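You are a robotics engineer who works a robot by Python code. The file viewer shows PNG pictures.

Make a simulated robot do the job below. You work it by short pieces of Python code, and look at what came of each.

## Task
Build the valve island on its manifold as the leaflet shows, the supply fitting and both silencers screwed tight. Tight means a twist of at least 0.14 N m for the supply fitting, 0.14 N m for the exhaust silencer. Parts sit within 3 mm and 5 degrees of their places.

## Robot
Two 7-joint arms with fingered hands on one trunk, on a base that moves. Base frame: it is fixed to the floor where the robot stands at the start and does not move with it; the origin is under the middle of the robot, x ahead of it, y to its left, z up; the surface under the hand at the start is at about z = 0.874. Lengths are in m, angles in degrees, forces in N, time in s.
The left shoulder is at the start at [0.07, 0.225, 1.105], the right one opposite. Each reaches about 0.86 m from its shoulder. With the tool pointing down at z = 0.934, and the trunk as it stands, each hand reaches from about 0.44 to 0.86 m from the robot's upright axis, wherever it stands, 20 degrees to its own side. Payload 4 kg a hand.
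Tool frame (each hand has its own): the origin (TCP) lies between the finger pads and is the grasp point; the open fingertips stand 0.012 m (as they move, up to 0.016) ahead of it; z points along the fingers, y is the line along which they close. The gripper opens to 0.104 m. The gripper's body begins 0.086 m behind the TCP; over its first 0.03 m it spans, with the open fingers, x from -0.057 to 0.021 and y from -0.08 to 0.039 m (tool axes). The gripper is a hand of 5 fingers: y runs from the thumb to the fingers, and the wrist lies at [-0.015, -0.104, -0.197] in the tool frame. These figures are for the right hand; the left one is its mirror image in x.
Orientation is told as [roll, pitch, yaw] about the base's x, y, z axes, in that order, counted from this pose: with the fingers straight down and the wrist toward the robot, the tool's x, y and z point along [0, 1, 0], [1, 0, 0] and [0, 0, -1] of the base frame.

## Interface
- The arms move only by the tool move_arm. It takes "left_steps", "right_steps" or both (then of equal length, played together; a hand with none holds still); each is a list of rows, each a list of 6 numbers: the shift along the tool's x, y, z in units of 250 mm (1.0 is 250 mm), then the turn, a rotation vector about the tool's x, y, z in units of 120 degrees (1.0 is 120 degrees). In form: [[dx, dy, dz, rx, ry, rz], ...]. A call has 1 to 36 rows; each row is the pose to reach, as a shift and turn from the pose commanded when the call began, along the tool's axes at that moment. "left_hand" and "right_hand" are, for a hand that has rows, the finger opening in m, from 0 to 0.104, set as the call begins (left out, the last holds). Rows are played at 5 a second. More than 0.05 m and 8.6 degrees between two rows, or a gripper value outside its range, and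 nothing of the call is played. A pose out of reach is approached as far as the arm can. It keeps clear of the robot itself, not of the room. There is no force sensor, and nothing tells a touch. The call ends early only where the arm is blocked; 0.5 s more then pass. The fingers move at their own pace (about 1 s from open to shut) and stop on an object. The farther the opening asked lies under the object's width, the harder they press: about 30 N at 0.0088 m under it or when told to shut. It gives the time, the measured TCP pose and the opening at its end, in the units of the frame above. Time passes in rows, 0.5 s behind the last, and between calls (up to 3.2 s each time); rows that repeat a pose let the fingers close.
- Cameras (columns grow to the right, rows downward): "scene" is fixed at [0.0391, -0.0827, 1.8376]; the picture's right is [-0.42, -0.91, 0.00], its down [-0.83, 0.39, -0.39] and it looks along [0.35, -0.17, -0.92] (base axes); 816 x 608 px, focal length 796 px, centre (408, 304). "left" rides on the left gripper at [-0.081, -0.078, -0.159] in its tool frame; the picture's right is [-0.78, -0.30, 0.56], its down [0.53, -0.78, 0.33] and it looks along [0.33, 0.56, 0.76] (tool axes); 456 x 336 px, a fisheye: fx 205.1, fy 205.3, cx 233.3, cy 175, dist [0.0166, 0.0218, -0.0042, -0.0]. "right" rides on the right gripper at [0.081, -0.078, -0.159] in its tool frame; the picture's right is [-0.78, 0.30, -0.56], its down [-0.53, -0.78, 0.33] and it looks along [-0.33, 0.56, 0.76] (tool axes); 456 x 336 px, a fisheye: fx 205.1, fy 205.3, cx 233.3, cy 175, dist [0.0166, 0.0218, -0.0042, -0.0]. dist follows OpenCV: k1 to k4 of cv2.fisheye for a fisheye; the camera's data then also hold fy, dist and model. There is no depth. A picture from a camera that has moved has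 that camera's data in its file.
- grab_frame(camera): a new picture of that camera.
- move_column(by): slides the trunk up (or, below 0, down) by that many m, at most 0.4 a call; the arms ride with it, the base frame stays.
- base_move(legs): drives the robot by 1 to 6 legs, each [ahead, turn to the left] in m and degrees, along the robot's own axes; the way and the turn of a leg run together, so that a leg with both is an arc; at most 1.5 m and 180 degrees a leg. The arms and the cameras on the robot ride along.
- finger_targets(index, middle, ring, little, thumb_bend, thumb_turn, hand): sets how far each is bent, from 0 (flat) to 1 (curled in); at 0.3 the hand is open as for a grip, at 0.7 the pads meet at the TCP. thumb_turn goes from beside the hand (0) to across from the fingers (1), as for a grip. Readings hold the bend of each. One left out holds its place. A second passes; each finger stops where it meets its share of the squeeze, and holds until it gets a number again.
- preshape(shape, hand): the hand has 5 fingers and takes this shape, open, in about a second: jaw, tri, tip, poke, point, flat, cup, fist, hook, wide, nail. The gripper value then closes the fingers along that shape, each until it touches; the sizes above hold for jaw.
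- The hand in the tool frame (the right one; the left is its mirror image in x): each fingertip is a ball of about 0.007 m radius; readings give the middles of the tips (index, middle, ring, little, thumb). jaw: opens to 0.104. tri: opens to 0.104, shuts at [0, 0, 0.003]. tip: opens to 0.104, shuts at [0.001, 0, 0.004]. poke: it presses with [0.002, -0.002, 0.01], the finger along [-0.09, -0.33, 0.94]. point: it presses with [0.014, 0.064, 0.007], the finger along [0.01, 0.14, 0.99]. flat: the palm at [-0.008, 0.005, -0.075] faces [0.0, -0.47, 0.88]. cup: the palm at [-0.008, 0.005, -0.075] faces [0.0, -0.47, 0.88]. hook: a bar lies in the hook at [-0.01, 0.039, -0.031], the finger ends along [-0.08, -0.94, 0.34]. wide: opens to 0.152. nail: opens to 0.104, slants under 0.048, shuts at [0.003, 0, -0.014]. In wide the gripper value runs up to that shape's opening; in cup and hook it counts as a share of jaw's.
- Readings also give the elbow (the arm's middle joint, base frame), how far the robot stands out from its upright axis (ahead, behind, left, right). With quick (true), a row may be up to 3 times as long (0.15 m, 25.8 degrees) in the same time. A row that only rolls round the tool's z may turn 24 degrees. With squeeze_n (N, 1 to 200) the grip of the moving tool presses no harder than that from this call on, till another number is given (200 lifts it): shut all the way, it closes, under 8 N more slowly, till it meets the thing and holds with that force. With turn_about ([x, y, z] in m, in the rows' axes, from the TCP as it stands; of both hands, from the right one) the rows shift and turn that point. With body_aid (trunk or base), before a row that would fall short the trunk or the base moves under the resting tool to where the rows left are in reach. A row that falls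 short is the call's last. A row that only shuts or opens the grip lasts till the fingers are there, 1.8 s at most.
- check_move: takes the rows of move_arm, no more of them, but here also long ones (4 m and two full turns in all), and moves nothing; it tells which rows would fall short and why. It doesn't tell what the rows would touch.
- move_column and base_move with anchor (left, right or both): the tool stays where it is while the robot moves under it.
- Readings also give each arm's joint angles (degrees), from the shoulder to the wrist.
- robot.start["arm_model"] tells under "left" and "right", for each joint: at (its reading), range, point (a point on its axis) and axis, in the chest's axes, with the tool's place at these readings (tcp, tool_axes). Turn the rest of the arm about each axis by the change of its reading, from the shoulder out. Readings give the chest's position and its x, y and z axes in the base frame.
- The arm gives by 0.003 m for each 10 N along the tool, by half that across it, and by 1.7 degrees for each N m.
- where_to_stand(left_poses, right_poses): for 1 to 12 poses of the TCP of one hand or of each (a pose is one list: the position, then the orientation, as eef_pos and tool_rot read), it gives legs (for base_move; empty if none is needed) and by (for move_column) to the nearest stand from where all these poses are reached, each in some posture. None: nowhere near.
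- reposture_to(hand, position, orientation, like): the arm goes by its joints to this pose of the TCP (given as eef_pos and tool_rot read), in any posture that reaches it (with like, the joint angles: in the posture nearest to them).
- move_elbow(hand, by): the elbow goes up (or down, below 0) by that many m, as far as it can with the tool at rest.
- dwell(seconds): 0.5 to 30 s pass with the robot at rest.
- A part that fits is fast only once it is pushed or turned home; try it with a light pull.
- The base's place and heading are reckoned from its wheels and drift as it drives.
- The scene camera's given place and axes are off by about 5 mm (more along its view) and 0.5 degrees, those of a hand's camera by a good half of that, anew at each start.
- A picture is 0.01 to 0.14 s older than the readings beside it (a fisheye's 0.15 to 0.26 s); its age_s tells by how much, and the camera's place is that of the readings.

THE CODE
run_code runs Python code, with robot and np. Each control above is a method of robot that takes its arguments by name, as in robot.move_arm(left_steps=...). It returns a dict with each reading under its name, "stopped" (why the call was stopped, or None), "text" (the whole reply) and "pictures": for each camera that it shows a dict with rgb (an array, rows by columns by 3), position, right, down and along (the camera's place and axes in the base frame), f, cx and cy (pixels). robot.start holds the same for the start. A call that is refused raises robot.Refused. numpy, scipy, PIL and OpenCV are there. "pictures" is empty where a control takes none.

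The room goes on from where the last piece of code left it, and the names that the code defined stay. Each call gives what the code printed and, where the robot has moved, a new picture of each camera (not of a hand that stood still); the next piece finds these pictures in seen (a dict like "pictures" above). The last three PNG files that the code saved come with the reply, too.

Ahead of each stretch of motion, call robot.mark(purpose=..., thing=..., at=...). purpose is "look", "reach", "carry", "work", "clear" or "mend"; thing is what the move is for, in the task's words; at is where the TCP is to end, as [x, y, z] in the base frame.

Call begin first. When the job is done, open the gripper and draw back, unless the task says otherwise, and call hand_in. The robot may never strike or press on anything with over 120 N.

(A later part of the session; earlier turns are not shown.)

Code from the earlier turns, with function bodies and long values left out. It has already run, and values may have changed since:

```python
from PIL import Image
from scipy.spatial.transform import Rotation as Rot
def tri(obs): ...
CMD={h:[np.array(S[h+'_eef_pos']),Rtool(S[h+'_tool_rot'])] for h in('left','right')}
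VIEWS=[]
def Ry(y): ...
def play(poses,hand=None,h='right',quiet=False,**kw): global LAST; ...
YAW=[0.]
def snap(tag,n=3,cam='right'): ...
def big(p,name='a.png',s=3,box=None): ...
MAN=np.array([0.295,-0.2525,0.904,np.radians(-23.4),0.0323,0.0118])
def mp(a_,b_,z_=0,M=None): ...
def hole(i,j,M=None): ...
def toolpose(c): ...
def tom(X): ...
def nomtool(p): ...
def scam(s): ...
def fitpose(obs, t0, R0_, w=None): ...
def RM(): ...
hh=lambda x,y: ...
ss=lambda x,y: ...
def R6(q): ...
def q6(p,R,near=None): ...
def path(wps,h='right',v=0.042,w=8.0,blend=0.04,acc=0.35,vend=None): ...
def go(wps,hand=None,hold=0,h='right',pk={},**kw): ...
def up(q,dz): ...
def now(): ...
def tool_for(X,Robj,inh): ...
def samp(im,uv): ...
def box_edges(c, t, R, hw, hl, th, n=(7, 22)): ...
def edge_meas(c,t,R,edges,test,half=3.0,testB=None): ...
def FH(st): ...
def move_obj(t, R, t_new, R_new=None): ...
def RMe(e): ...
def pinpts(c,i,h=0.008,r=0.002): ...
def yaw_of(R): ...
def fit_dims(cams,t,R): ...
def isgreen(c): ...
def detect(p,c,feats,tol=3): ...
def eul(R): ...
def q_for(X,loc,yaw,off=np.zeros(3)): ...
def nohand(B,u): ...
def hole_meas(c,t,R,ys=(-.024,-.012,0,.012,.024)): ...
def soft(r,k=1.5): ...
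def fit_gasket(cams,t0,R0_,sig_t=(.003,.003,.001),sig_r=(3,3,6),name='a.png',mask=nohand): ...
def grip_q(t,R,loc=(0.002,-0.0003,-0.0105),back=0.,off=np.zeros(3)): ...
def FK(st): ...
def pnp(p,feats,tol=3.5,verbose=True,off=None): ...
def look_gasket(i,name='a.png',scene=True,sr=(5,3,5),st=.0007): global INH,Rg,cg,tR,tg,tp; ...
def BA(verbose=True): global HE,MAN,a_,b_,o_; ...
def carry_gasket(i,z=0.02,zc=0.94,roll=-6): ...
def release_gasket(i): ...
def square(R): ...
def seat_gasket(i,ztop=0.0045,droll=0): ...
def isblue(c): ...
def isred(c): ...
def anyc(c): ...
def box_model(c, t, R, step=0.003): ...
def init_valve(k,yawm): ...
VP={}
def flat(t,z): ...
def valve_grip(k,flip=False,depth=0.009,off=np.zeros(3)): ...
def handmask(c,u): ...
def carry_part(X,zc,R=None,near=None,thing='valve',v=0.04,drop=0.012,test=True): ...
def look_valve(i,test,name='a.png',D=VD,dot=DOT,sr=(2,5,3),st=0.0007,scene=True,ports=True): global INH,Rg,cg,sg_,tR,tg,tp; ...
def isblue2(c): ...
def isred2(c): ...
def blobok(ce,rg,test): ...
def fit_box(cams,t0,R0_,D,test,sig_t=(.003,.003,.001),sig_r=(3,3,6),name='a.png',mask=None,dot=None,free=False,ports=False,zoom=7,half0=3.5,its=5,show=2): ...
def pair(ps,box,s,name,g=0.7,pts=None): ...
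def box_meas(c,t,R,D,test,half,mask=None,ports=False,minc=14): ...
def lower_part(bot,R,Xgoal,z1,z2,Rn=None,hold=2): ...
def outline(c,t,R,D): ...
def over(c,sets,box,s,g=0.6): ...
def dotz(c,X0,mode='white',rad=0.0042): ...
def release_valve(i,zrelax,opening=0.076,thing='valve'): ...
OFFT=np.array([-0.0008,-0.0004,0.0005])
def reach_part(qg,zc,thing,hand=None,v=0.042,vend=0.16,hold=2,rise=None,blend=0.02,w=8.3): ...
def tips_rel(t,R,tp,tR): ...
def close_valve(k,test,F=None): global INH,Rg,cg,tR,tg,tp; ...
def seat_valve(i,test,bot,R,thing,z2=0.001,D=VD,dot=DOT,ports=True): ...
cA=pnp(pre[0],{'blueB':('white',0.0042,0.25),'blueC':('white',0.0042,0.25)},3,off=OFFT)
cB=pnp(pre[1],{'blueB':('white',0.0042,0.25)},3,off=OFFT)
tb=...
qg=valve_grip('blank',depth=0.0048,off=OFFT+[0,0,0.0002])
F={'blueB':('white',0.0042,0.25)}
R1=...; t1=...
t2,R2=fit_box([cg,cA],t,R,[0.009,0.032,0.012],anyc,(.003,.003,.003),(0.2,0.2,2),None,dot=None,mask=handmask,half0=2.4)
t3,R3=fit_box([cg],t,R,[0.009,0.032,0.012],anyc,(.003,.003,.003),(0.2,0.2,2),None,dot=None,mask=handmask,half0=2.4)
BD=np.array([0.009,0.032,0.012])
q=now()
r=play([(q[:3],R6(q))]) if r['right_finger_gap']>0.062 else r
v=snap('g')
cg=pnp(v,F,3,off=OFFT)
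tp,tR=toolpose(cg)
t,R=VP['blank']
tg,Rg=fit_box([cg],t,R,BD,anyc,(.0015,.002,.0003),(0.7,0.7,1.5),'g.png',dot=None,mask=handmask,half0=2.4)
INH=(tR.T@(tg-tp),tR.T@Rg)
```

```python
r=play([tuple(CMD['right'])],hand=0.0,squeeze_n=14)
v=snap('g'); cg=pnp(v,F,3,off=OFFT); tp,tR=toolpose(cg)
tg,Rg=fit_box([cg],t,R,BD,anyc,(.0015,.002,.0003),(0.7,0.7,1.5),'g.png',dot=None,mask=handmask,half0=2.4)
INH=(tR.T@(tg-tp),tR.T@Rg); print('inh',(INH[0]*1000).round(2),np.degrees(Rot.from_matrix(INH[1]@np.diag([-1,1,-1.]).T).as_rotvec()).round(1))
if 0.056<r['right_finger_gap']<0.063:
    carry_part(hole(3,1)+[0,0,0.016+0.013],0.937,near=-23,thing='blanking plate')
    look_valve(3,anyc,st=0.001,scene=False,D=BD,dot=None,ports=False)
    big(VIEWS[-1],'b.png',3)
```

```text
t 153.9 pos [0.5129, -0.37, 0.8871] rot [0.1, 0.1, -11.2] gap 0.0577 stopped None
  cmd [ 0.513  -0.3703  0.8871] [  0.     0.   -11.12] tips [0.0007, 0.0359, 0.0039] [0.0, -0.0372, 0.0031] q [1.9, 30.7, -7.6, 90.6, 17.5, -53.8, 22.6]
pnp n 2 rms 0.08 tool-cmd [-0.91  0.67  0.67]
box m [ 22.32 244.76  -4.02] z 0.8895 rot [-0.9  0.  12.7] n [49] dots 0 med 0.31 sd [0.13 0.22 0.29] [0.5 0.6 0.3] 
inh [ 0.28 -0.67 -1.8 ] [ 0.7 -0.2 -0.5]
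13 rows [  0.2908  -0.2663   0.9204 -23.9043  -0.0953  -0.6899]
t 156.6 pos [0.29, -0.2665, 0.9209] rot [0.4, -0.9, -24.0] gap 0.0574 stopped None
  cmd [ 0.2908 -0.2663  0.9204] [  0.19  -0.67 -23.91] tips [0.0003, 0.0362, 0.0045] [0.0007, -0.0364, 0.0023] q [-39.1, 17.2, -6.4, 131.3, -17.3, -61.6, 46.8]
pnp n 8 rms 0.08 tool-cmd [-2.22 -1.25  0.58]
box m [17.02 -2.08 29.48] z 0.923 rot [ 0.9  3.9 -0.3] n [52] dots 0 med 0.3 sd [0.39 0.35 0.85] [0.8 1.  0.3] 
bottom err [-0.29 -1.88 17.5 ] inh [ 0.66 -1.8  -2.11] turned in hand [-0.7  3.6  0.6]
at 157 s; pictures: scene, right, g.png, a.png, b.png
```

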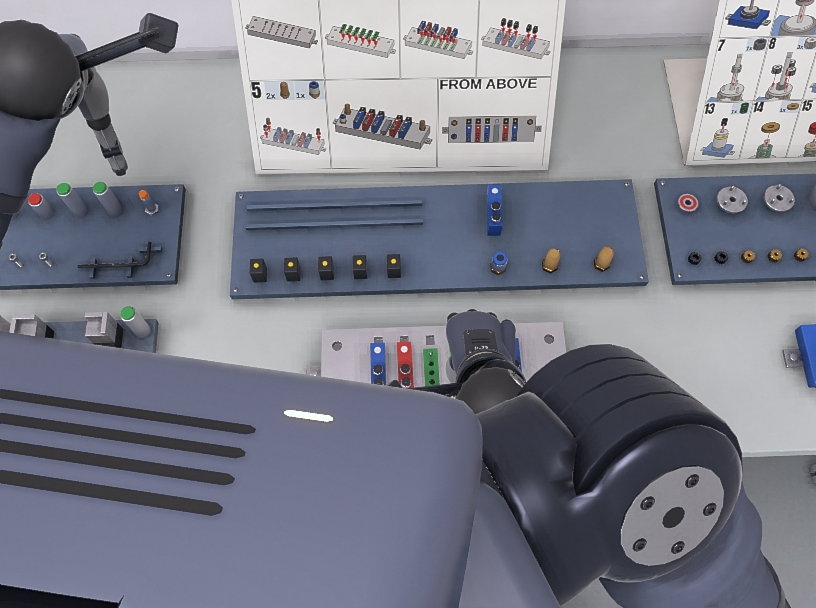

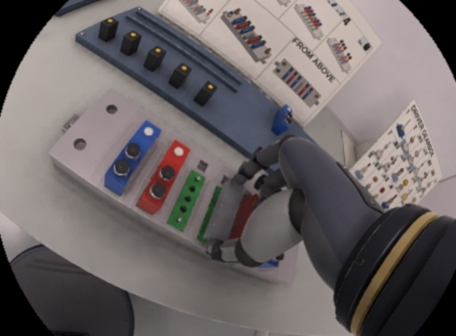

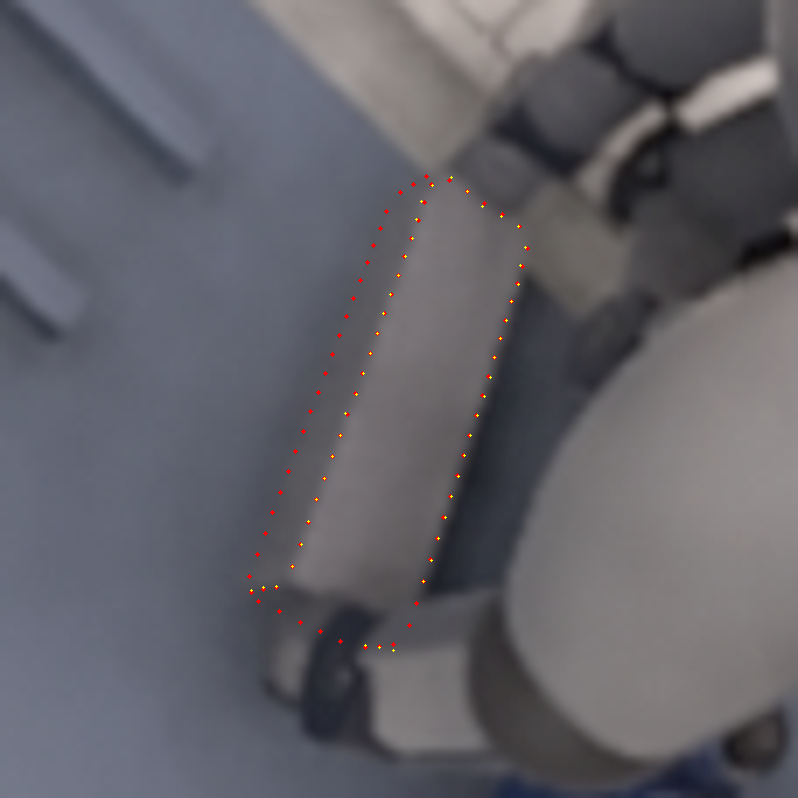

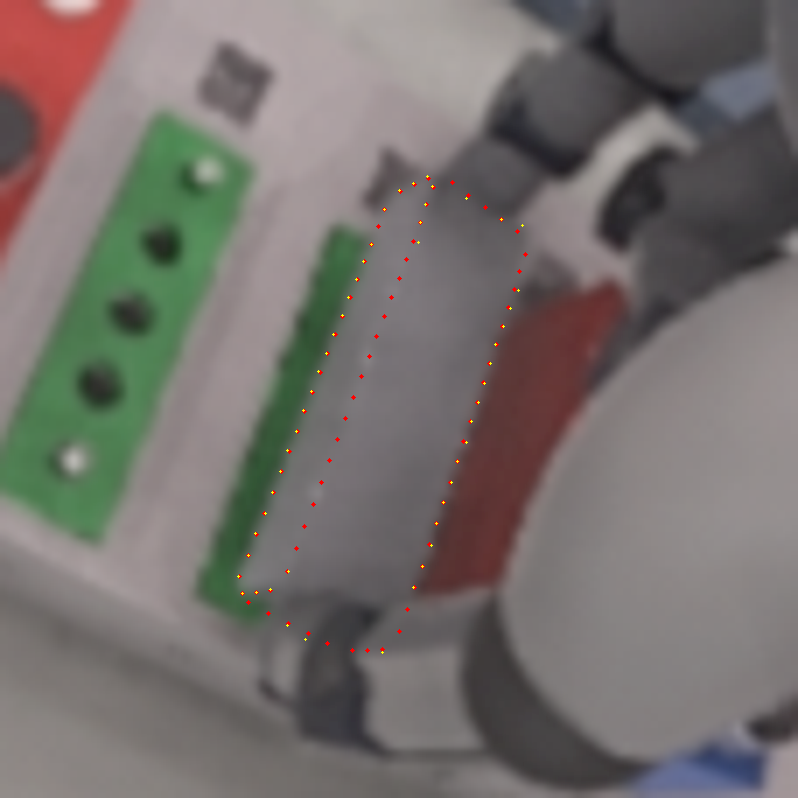

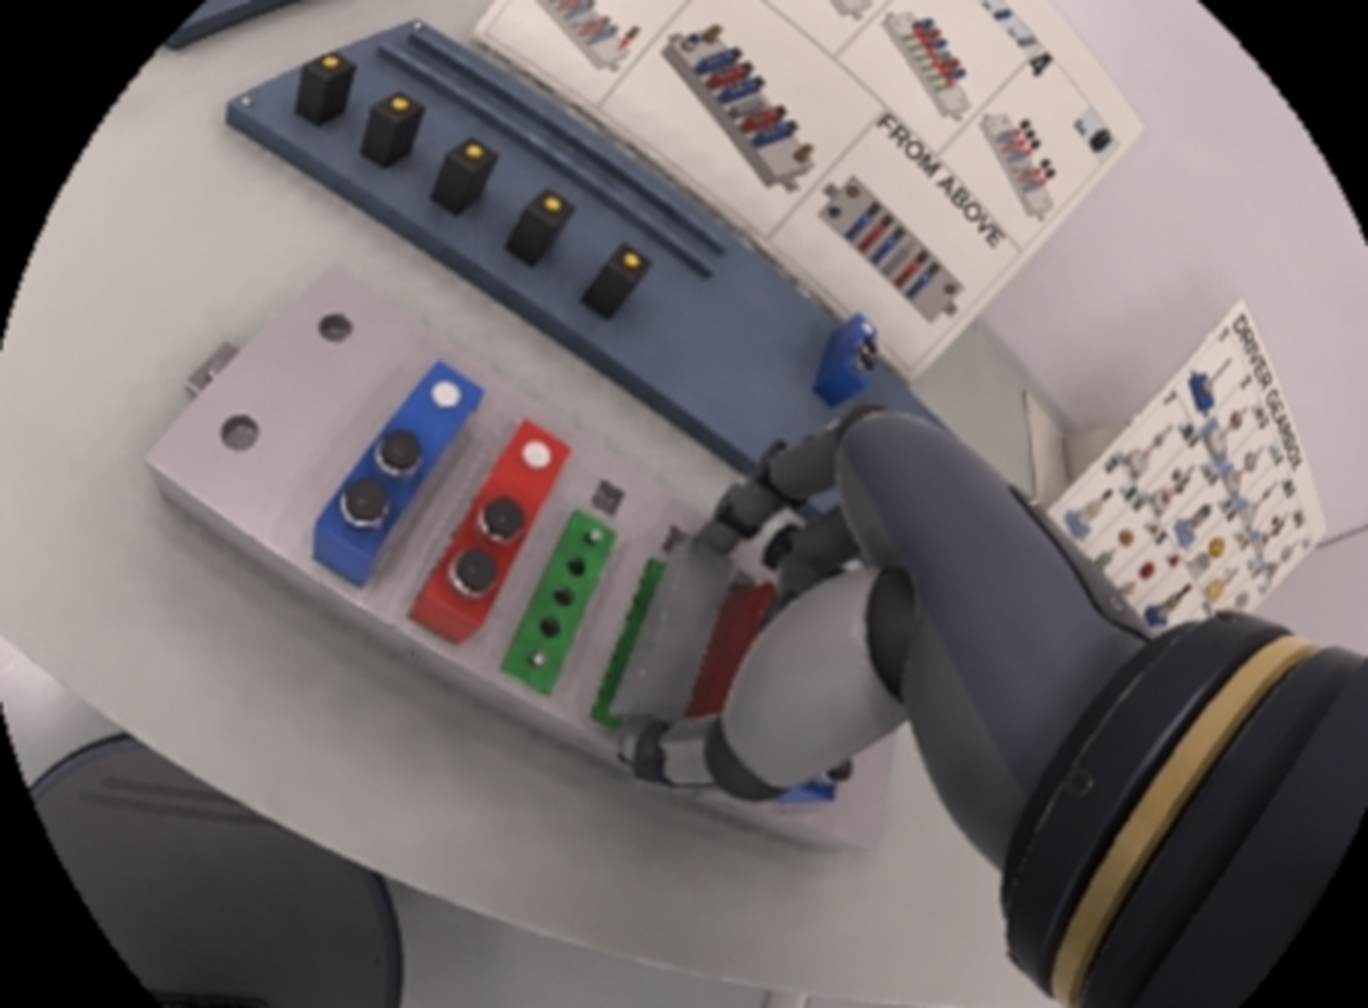

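```python
def cmp2(va,vb,box=(190,165,270,265),name='a.png',gam=0.7,gain=1.0,lo=0):
    ims=[]
    for v in (va,vb):
        im=np.array(Image.fromarray(v['rgb']).crop(box).resize(((box[2]-box[0])*10,(box[3]-box[1])*10),Image.BICUBIC)); im=(255*np.clip((im.astype(float)-lo)*gain/255.,0,1)**gam).astype(np.uint8)
        for k in range(0,im.shape[1],50): im[::6,k]=255
        for k in range(0,im.shape[0],50): im[k,::6]=255
        ims.append(im)
    Image.fromarray(np.hstack(ims)).save(name)
vg=[v for v in VIEWS if v['tag']=='g'][-1]; vm=VIEWS[-1]
cmp2(vg,vm,gam=1,gain=2.2,lo=40)
for H in (0.012,0.013,0.014):
    t_,R_=fit_box([cg],tp+tR@np.array([0.0003,-0.0004,-0.0018]),tR@np.diag([-1,1,-1.]),[0.009,0.032,H],anyc,(.002,.0007,.0007),(1,3,2),None,dot=None,mask=handmask,half0=2.4)
    print(H,tom(t_+R_@[0,0,-H])*1000,tR.T@(t_-tp)*1000)
```

```text
box m [17.33 -1.52 28.83] z 0.9224 rot [ 1.3  4.  -0.1] n [56] dots 0 med 0.39 sd [0.28 0.27 0.59] [0.6 1.  0.3] 
0.012 [16.4929 -1.2595 16.8667] [ 0.3555 -1.2591 -1.4593]
box m [17.41 -1.37 28.9 ] z 0.9225 rot [1.6 3.  0.1] n [56] dots 0 med 0.39 sd [0.28 0.27 0.59] [0.6 0.9 0.3] 
0.013 [16.733  -1.0193 15.918 ] [ 0.2772 -1.1053 -1.5186]
box m [17.38 -1.37 29.1 ] z 0.9227 rot [1.9 1.7 0.2] n [54] dots 0 med 0.32 sd [0.29 0.26 0.6 ] [0.6 0.9 0.3] 
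0.014 [16.9696 -0.8976 15.1097] [ 0.3094 -1.0975 -1.7185]
at 157 s; pictures: a.png
```

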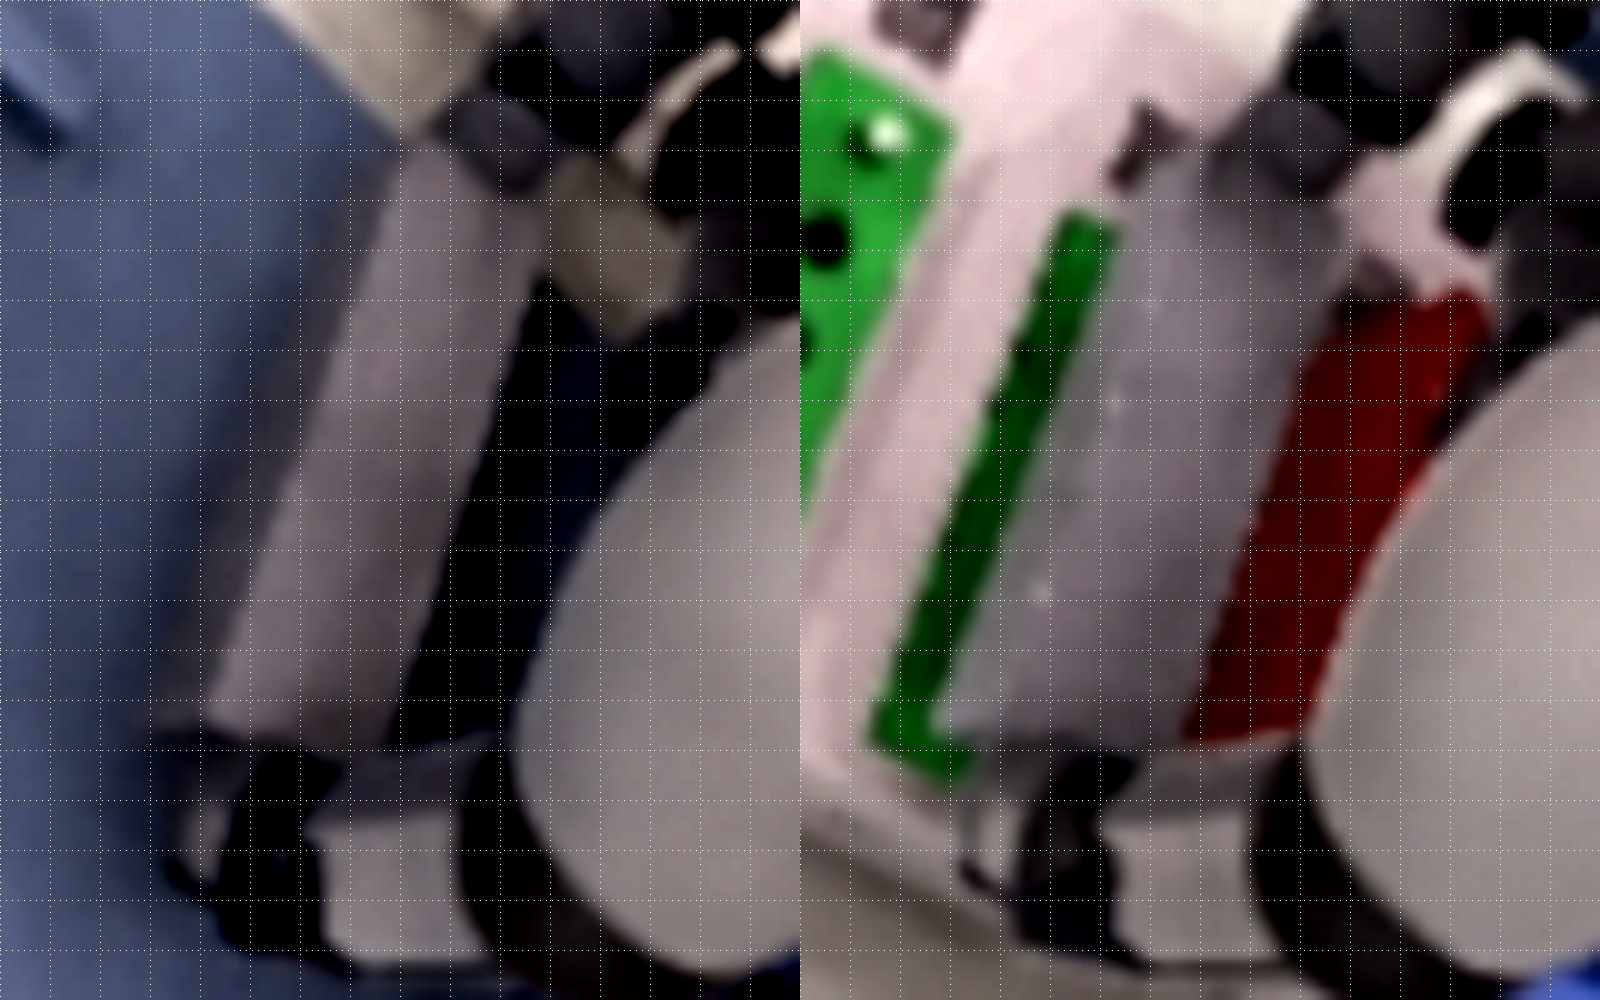

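```python
BD=np.array([0.009,0.032,0.014])
Rg2=RMe([0.9,0.7,0.1]); bot=mp(0.0169,-0.0008,0.0155); INH=(tR.T@(bot+Rg2@[0,0,0.014]-tp),tR.T@Rg2)
seat_valve(3,anyc,bot,Rg2,'blanking plate',z2=0.001,D=BD,dot=None,ports=False)
cmp2(vm,VIEWS[-1],name='c.png',gam=1,gain=2.0,lo=30)
```

```text
t 158.5 pos [0.2925, -0.2651, 0.9121] rot [-0.5, -0.1, -23.8] gap 0.0565 stopped None
  cmd [ 0.2919 -0.2662  0.9058] [ -0.52   0.22 -24.  ] tips [0.0003, 0.0364, 0.0046] [0.0, -0.0373, 0.0031] q [-37.5, 16.6, -7.1, 129.1, -17.6, -62.1, 46.3]
pnp n 8 rms 0.09 tool-cmd [-0.13  0.08  6.4 ]
box m [14.92  2.4  21.23] z 0.9148 rot [-0.7 -9.8 -0.2] n [46] dots 0 med 0.42 sd [0.6  0.55 1.25] [0.8 1.1 0.4] 
bottom err [0.8  2.22 7.43] inh [ 0.15  0.28 -2.56] turned in hand [ 0.8 -9.5  0.3]
at 159 s; pictures: scene, right, a.png, b.png, c.png
```

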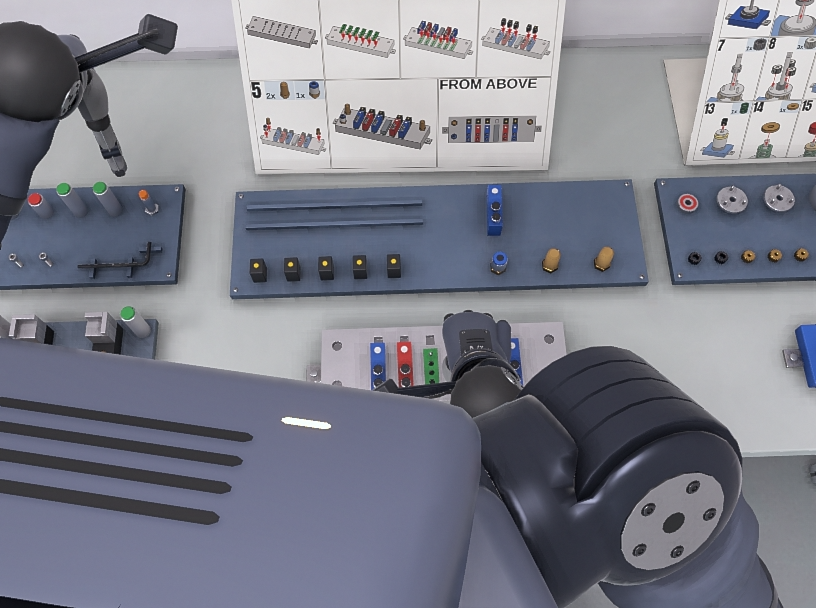

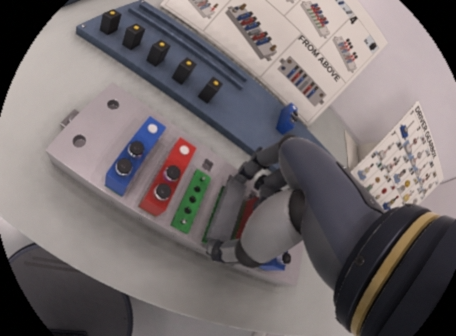

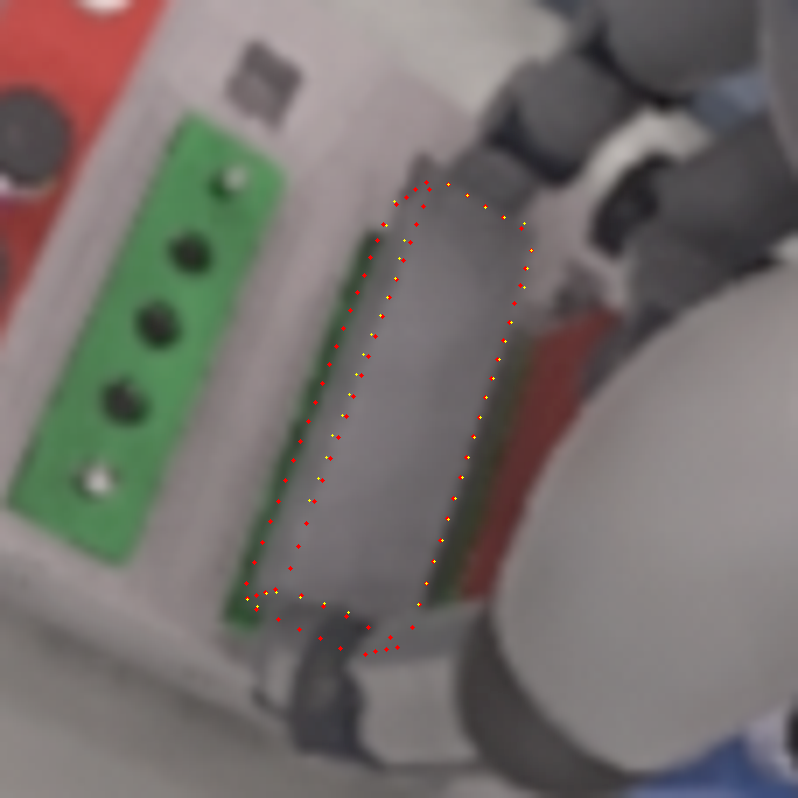

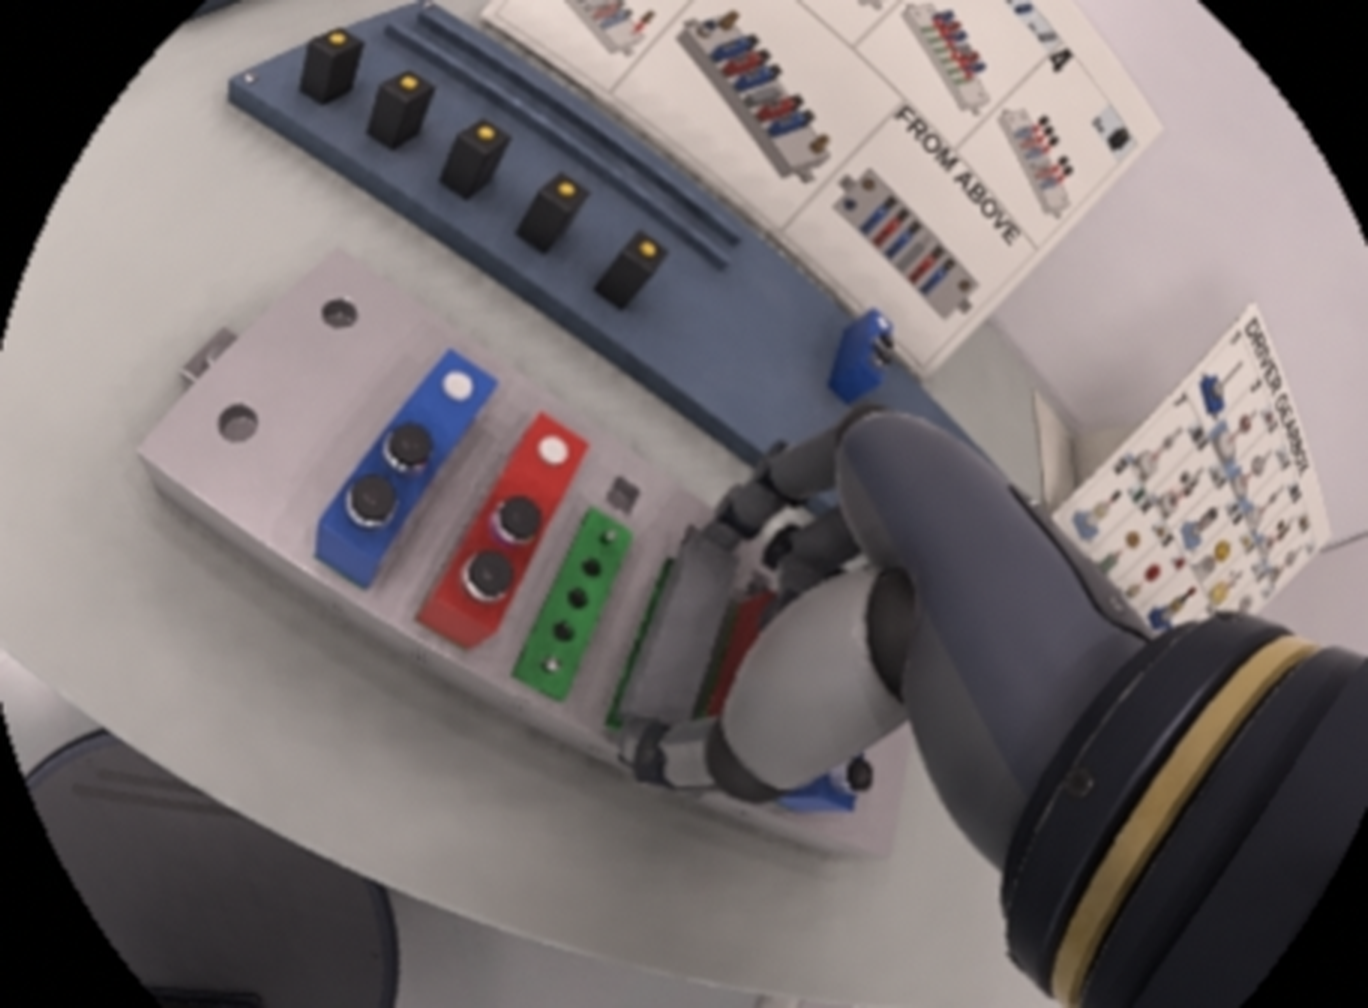

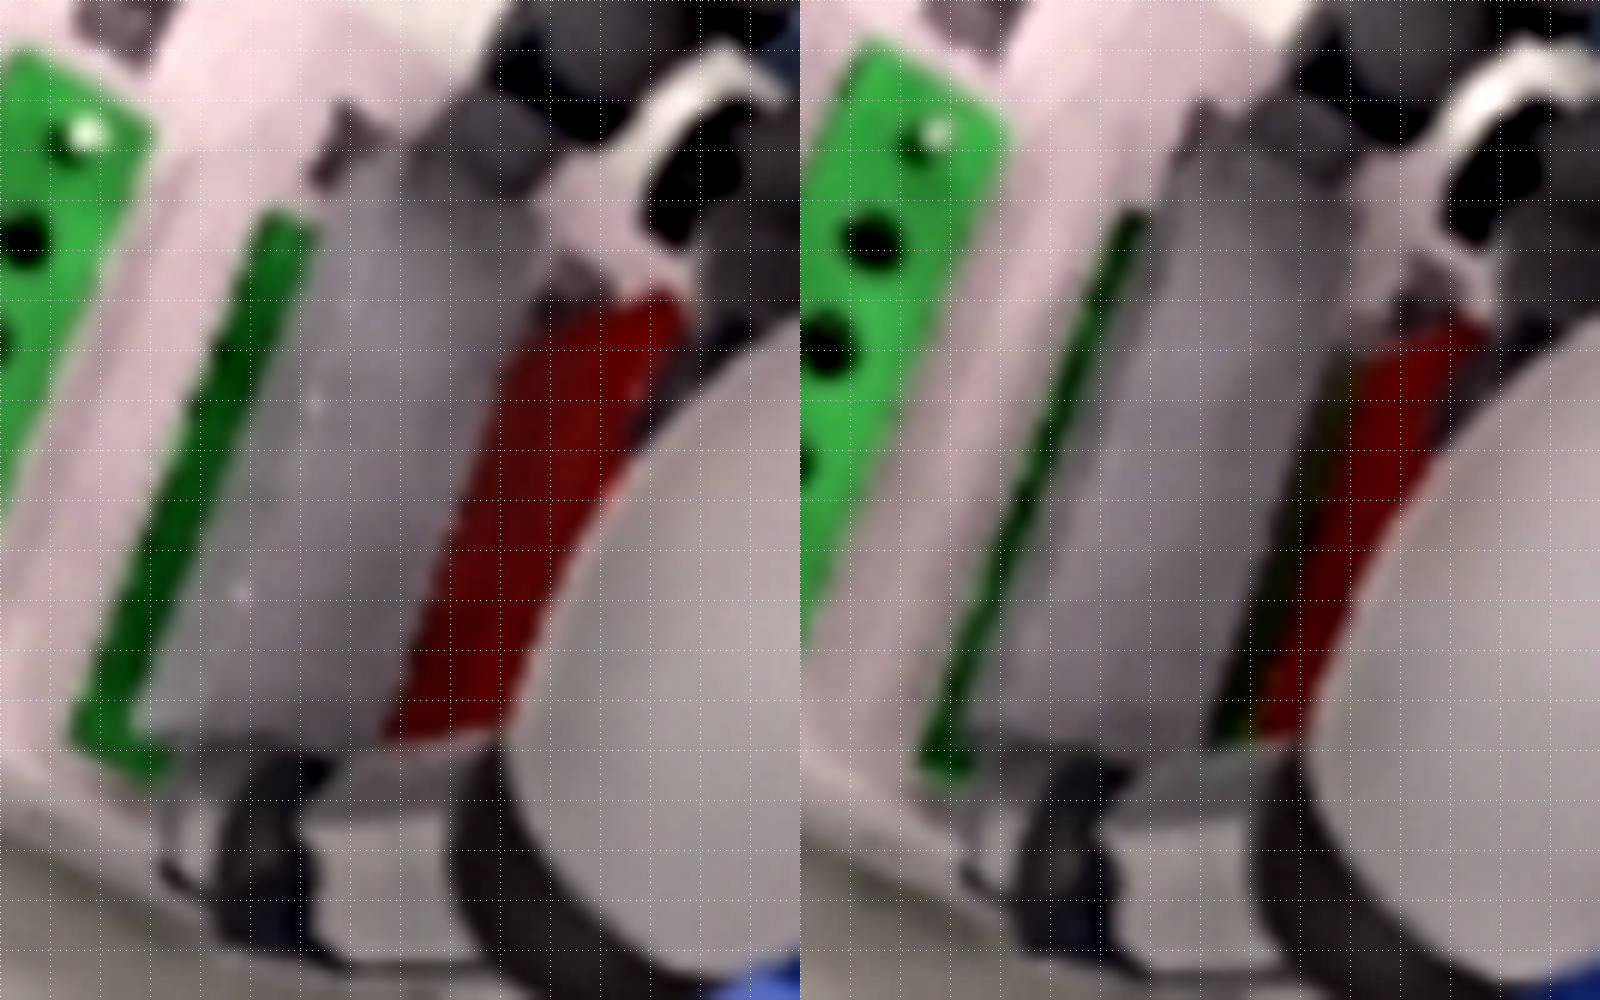

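```python
Rg2=RMe([-0.3,-9.0,-0.1]); bot=mp(0.0173,0.0022,0.0075)
INH=(tR.T@(bot+Rg2@[0,0,0.014]-tp),tR.T@Rg2)
q=now(); q[2]+=0.0062
CMD0=[CMD['right'][0].copy(),CMD['right'][1].copy()]
CMD['right'][0]=q[:3].copy(); qa=move_obj(bot,Rg2,hole(3,1)+[0,0,0.0105],RMe([0,-1.5,0])); CMD['right']=CMD0
print(q,qa)
robot.mark(purpose='mend',thing='blanking plate',at=list(map(float,qa[:3])))
Q=[up(q,0.001),(up(q,0.003)+qa)/2,qa,qa,qa]
r=play([(x[:3],R6(x)) for x in Q]); YAW[0]=qa[3]
vm2=VIEWS[-1]
look_valve(3,anyc,st=0.001,scene=False,D=BD,dot=None,ports=False)
cmp2(vm2,VIEWS[-1],name='c.png',gam=1,gain=2.0,lo=30)
```

```text
[  0.2919  -0.2662   0.912  -23.9962  -0.381    0.4144] [  0.2896  -0.2659   0.9152 -23.8551   6.382   -2.8402]
t 159.6 pos [0.2885, -0.2651, 0.9165] rot [7.0, 0.1, -23.9] gap 0.0575 stopped None
  cmd [ 0.2896 -0.2659  0.9152] [  6.99  -0.02 -23.86] tips [0.0003, 0.0364, 0.0046] [0.0017, -0.0371, 0.0029] q [-41.3, 19.4, -3.2, 130.2, -9.2, -55.1, 48.3]
pnp n 8 rms 0.1 tool-cmd [-1.2  -0.57  0.5 ]
box m [16.69 -0.33 24.14] z 0.9177 rot [-1.9 -2.  -0.1] n [45] dots 0 med 0.3 sd [0.47 0.39 0.9 ] [0.7 2.2 0.3] 
bottom err [ 0.69 -0.8  10.15] inh [ 0.31  0.53 -1.96] turned in hand [ 1.4 -0.4  0.4]
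at 160 s; pictures: scene, right, a.png, c.png
```

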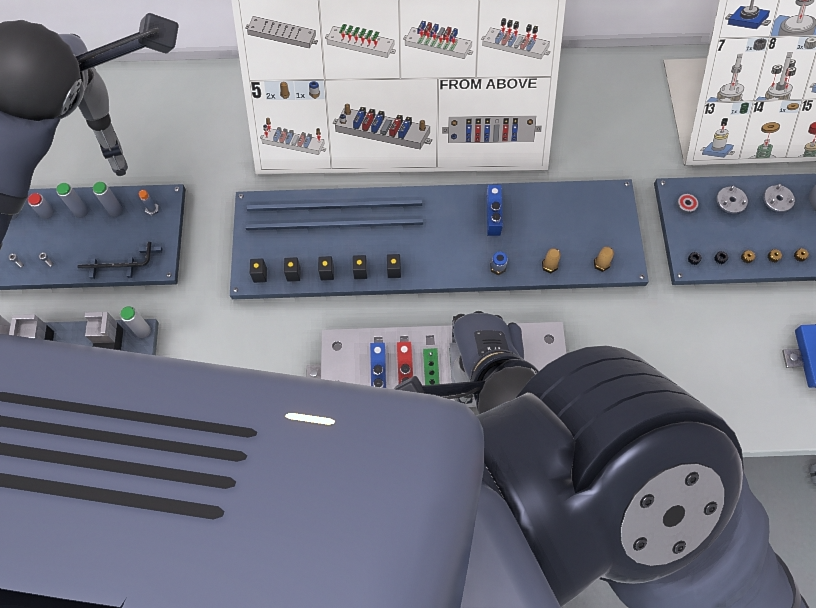

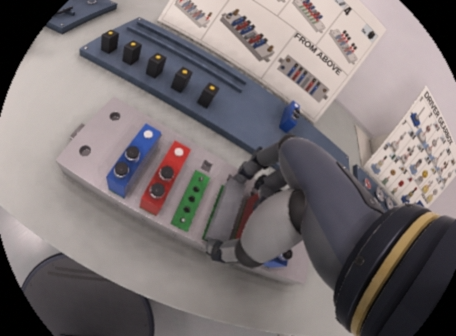

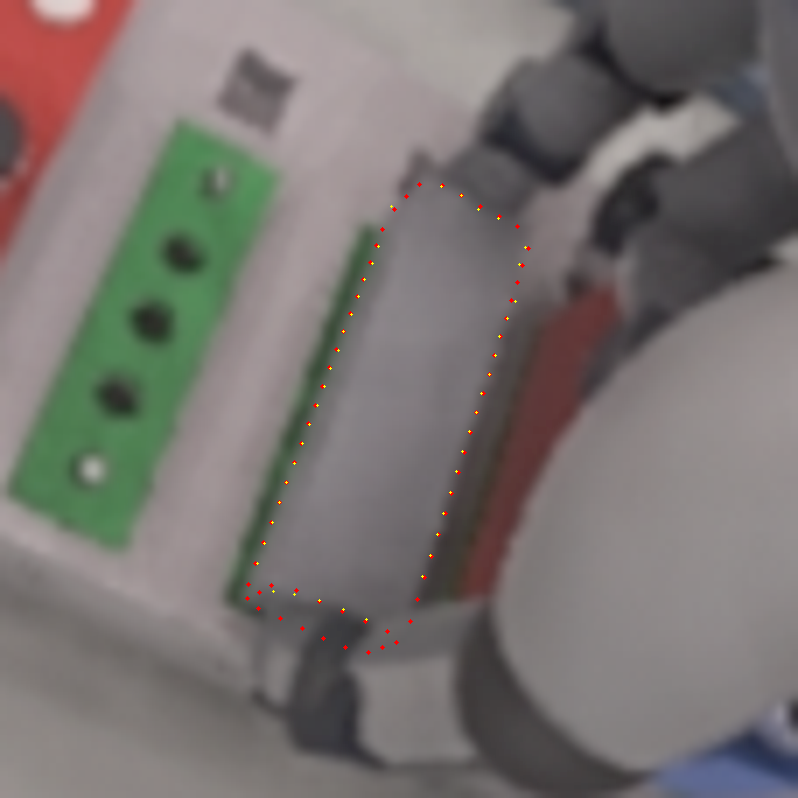

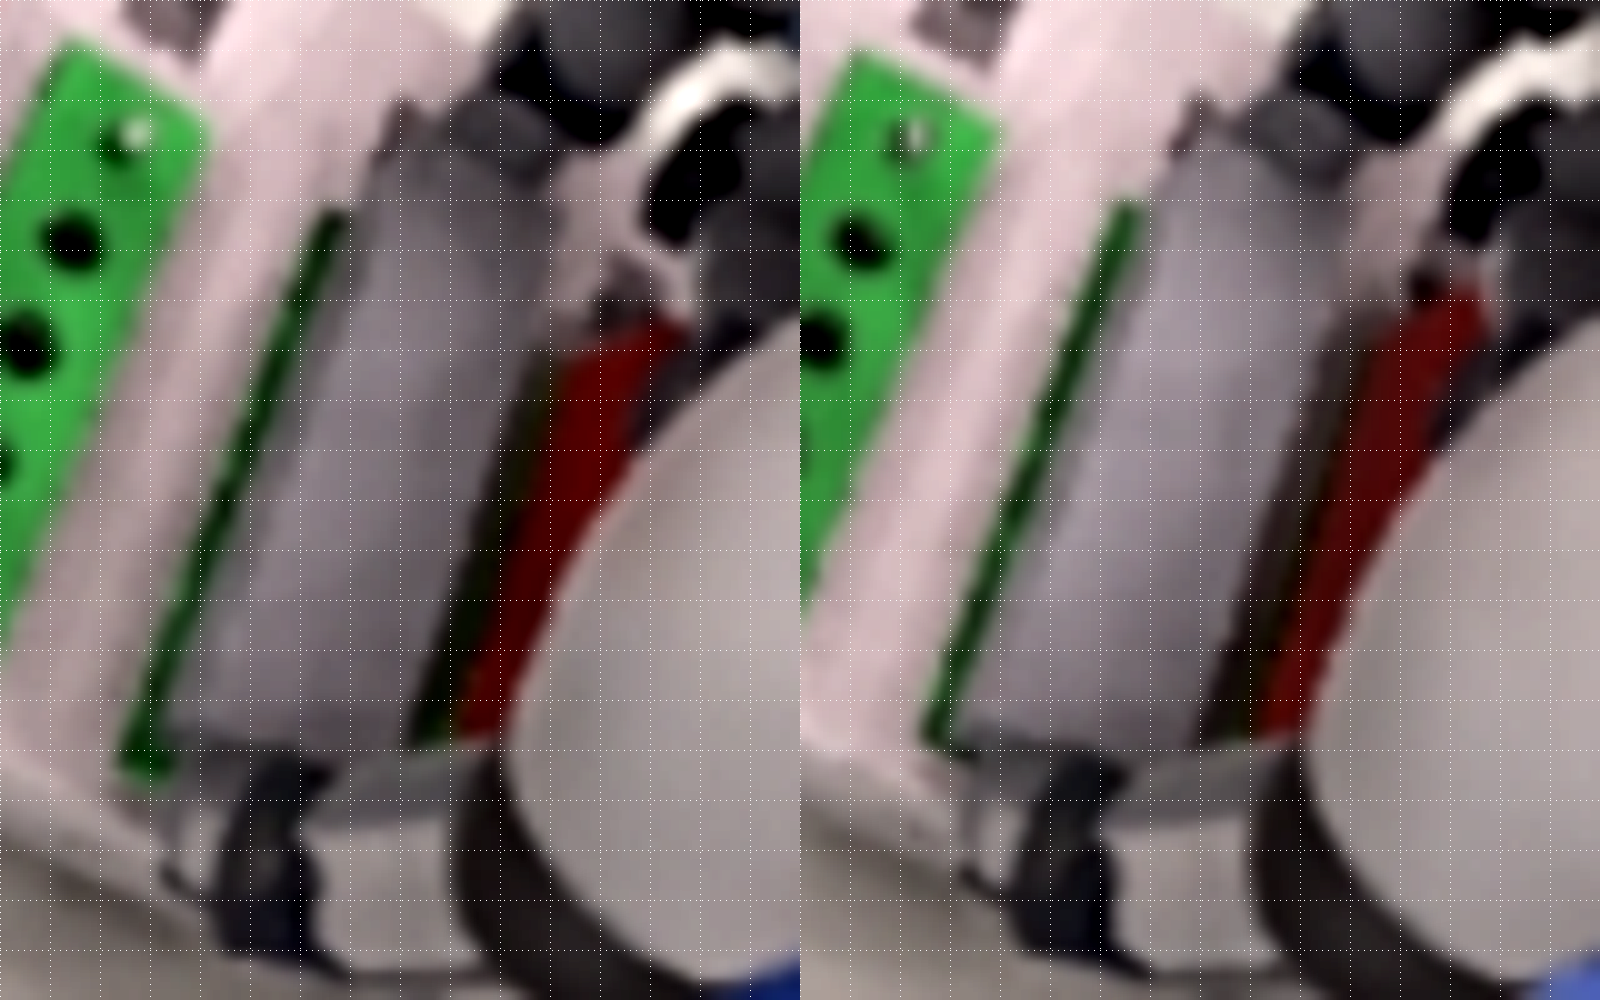

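```python
q=now(); qb=q.copy(); qb[:3]+=RM()@[-0.0003,0.0002,-0.0078]
robot.mark(purpose='carry',thing='blanking plate',at=list(map(float,qb[:3])))
Q=[q+(qb-q)*(k+1)/6 for k in range(6)]+[qb]
r=play([(x[:3],R6(x)) for x in Q])
vm2=VIEWS[-1]
look_valve(3,anyc,st=0.001,scene=False,D=BD,dot=None,ports=False)
cmp2(vm2,VIEWS[-1],name='c.png',gam=1,gain=2.0,lo=30)
```

```text
t 161.1 pos [0.2904, -0.2664, 0.907] rot [7.0, 0.1, -23.9] gap 0.0575 stopped None
  cmd [ 0.2899 -0.2657  0.9074] [  6.99  -0.02 -23.86] tips [0.0003, 0.0364, 0.0046] [0.0001, -0.0379, 0.0031] q [-41.0, 19.1, -3.4, 128.6, -9.6, -53.7, 48.4]
pnp n 8 rms 0.11 tool-cmd [-0.48 -1.04  0.94]
box m [15.85  0.43 17.13] z 0.9107 rot [-4.   0.1 -1. ] n [74] dots 0 med 0.48 sd [0.27 0.34 0.85] [0.6 0.6 0.2] 
bottom err [-0.7  -0.56  3.17] inh [ 1.04  0.25 -2.23] turned in hand [2.  2.1 1.2]
at 161 s; pictures: scene, right, a.png, c.png
```

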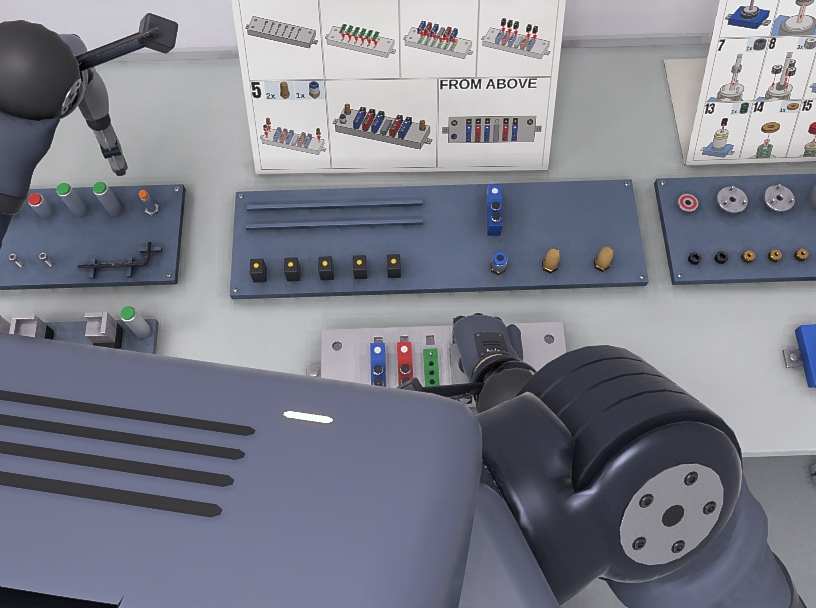

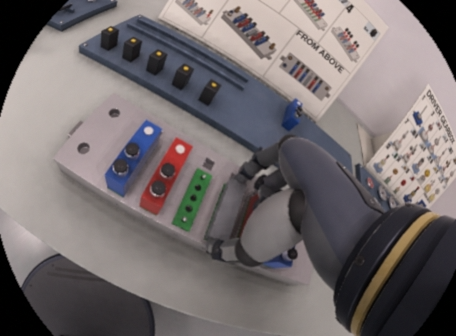

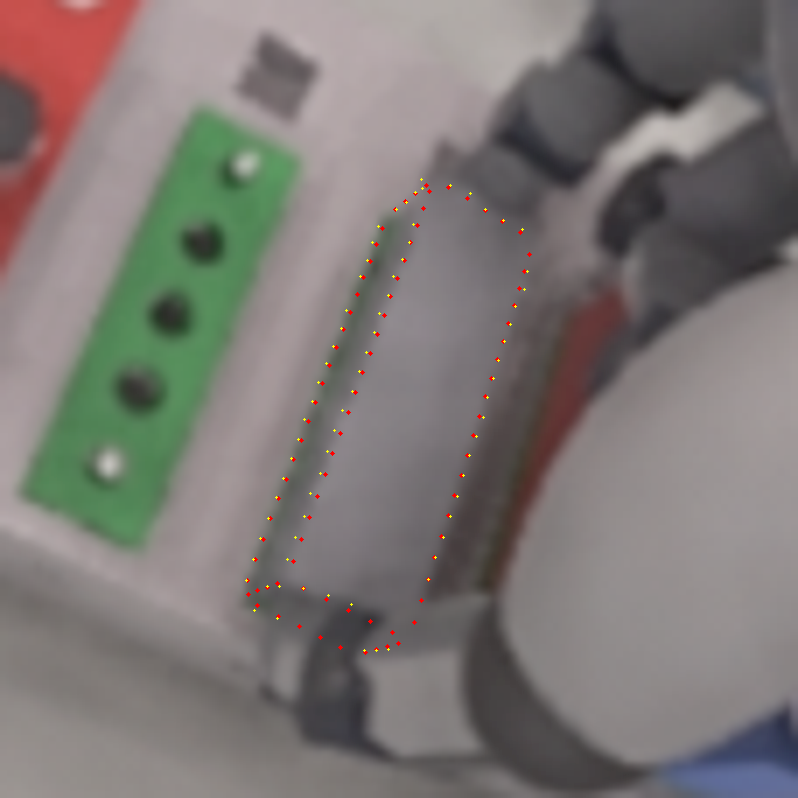

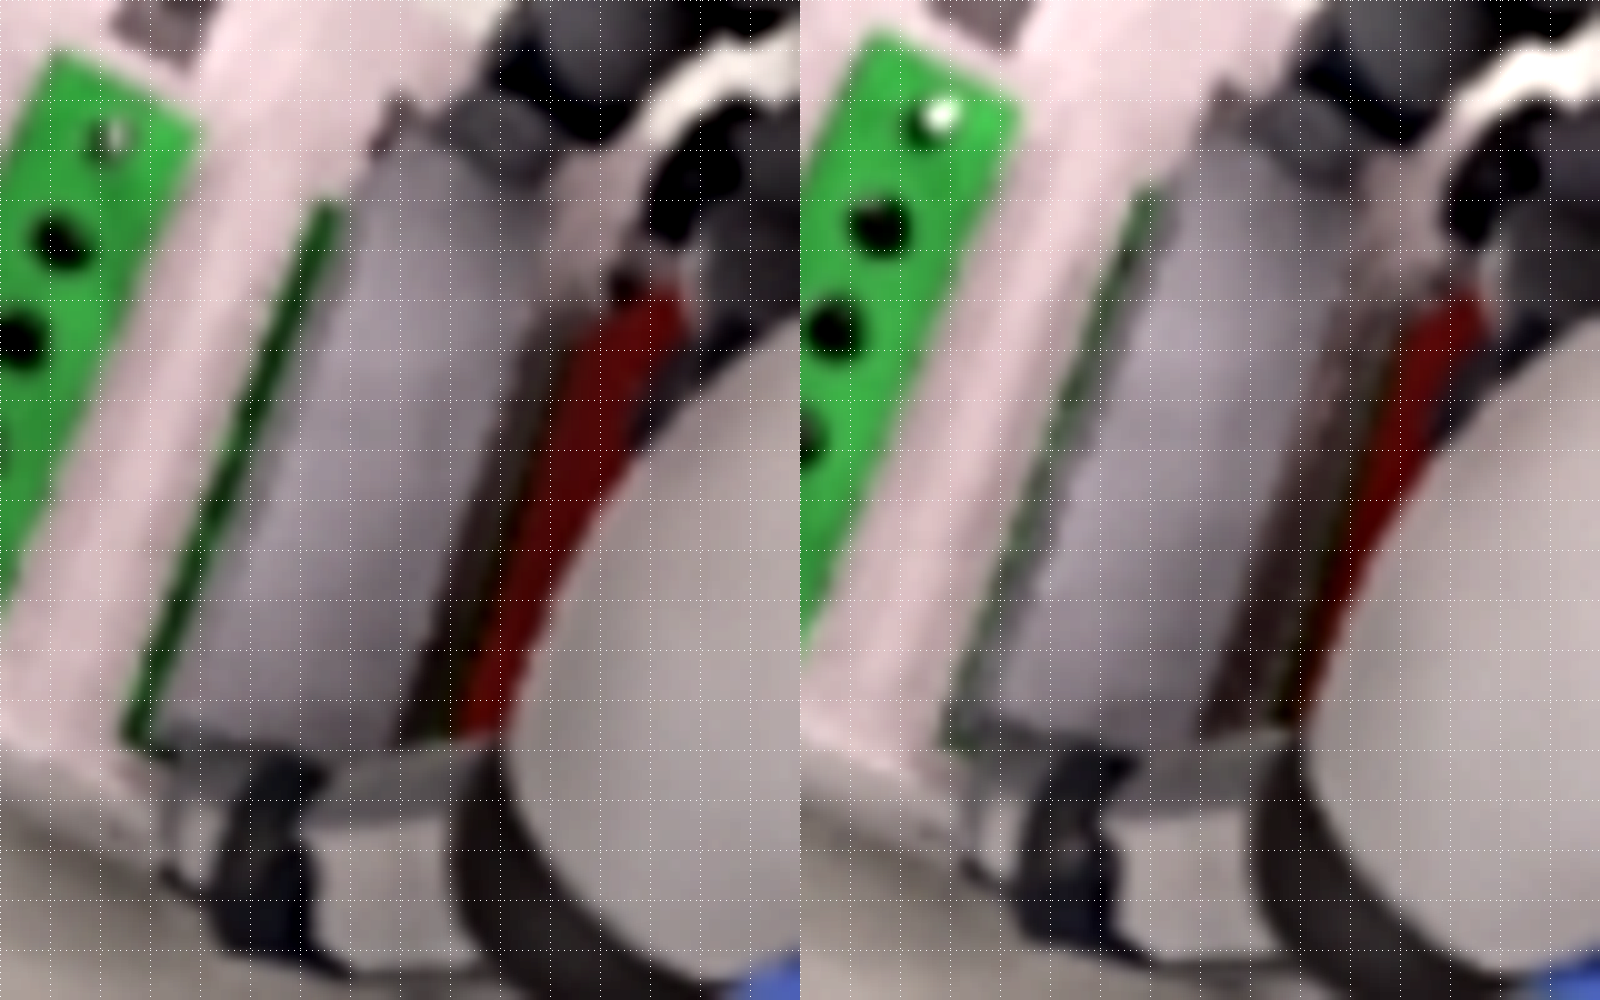

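```python
q=now(); q[2]-=0.004
robot.mark(purpose='work',thing='blanking plate',at=list(map(float,q[:3])))
go([q],hold=1,pk=dict(v=0.002,acc=1.0))
vm2=VIEWS[-1]
look_valve(3,anyc,st=0.001,scene=False,D=BD,dot=None,ports=False); print(tp)
cmp2(vm2,VIEWS[-1],name='c.png',gam=1,gain=2.0,lo=30)
```

```text
t 162.3 pos [0.2898, -0.2667, 0.9061] rot [7.0, -0.3, -23.9] gap 0.057 stopped None
  cmd [ 0.2899 -0.2657  0.9034] [  6.99  -0.02 -23.86] tips [0.0003, 0.0364, 0.0046] [0.0001, -0.0379, 0.0031] q [-41.1, 18.8, -3.4, 128.2, -10.0, -53.0, 48.6]
pnp n 8 rms 0.1 tool-cmd [-0.5  -1.03  2.63]
box m [16.58  0.82 15.21] z 0.9088 rot [-2.2  1.7 -0.4] n [73] dots 0 med 0.58 sd [0.28 0.36 0.86] [0.6 0.6 0.3] 
bottom err [-0.34  0.28  1.22] inh [ 0.36  0.67 -2.7 ] turned in hand [-1.5  1.6 -0.9]
[ 0.2894 -0.2667  0.9061]
at 162 s; pictures: scene, a.png, c.png
```

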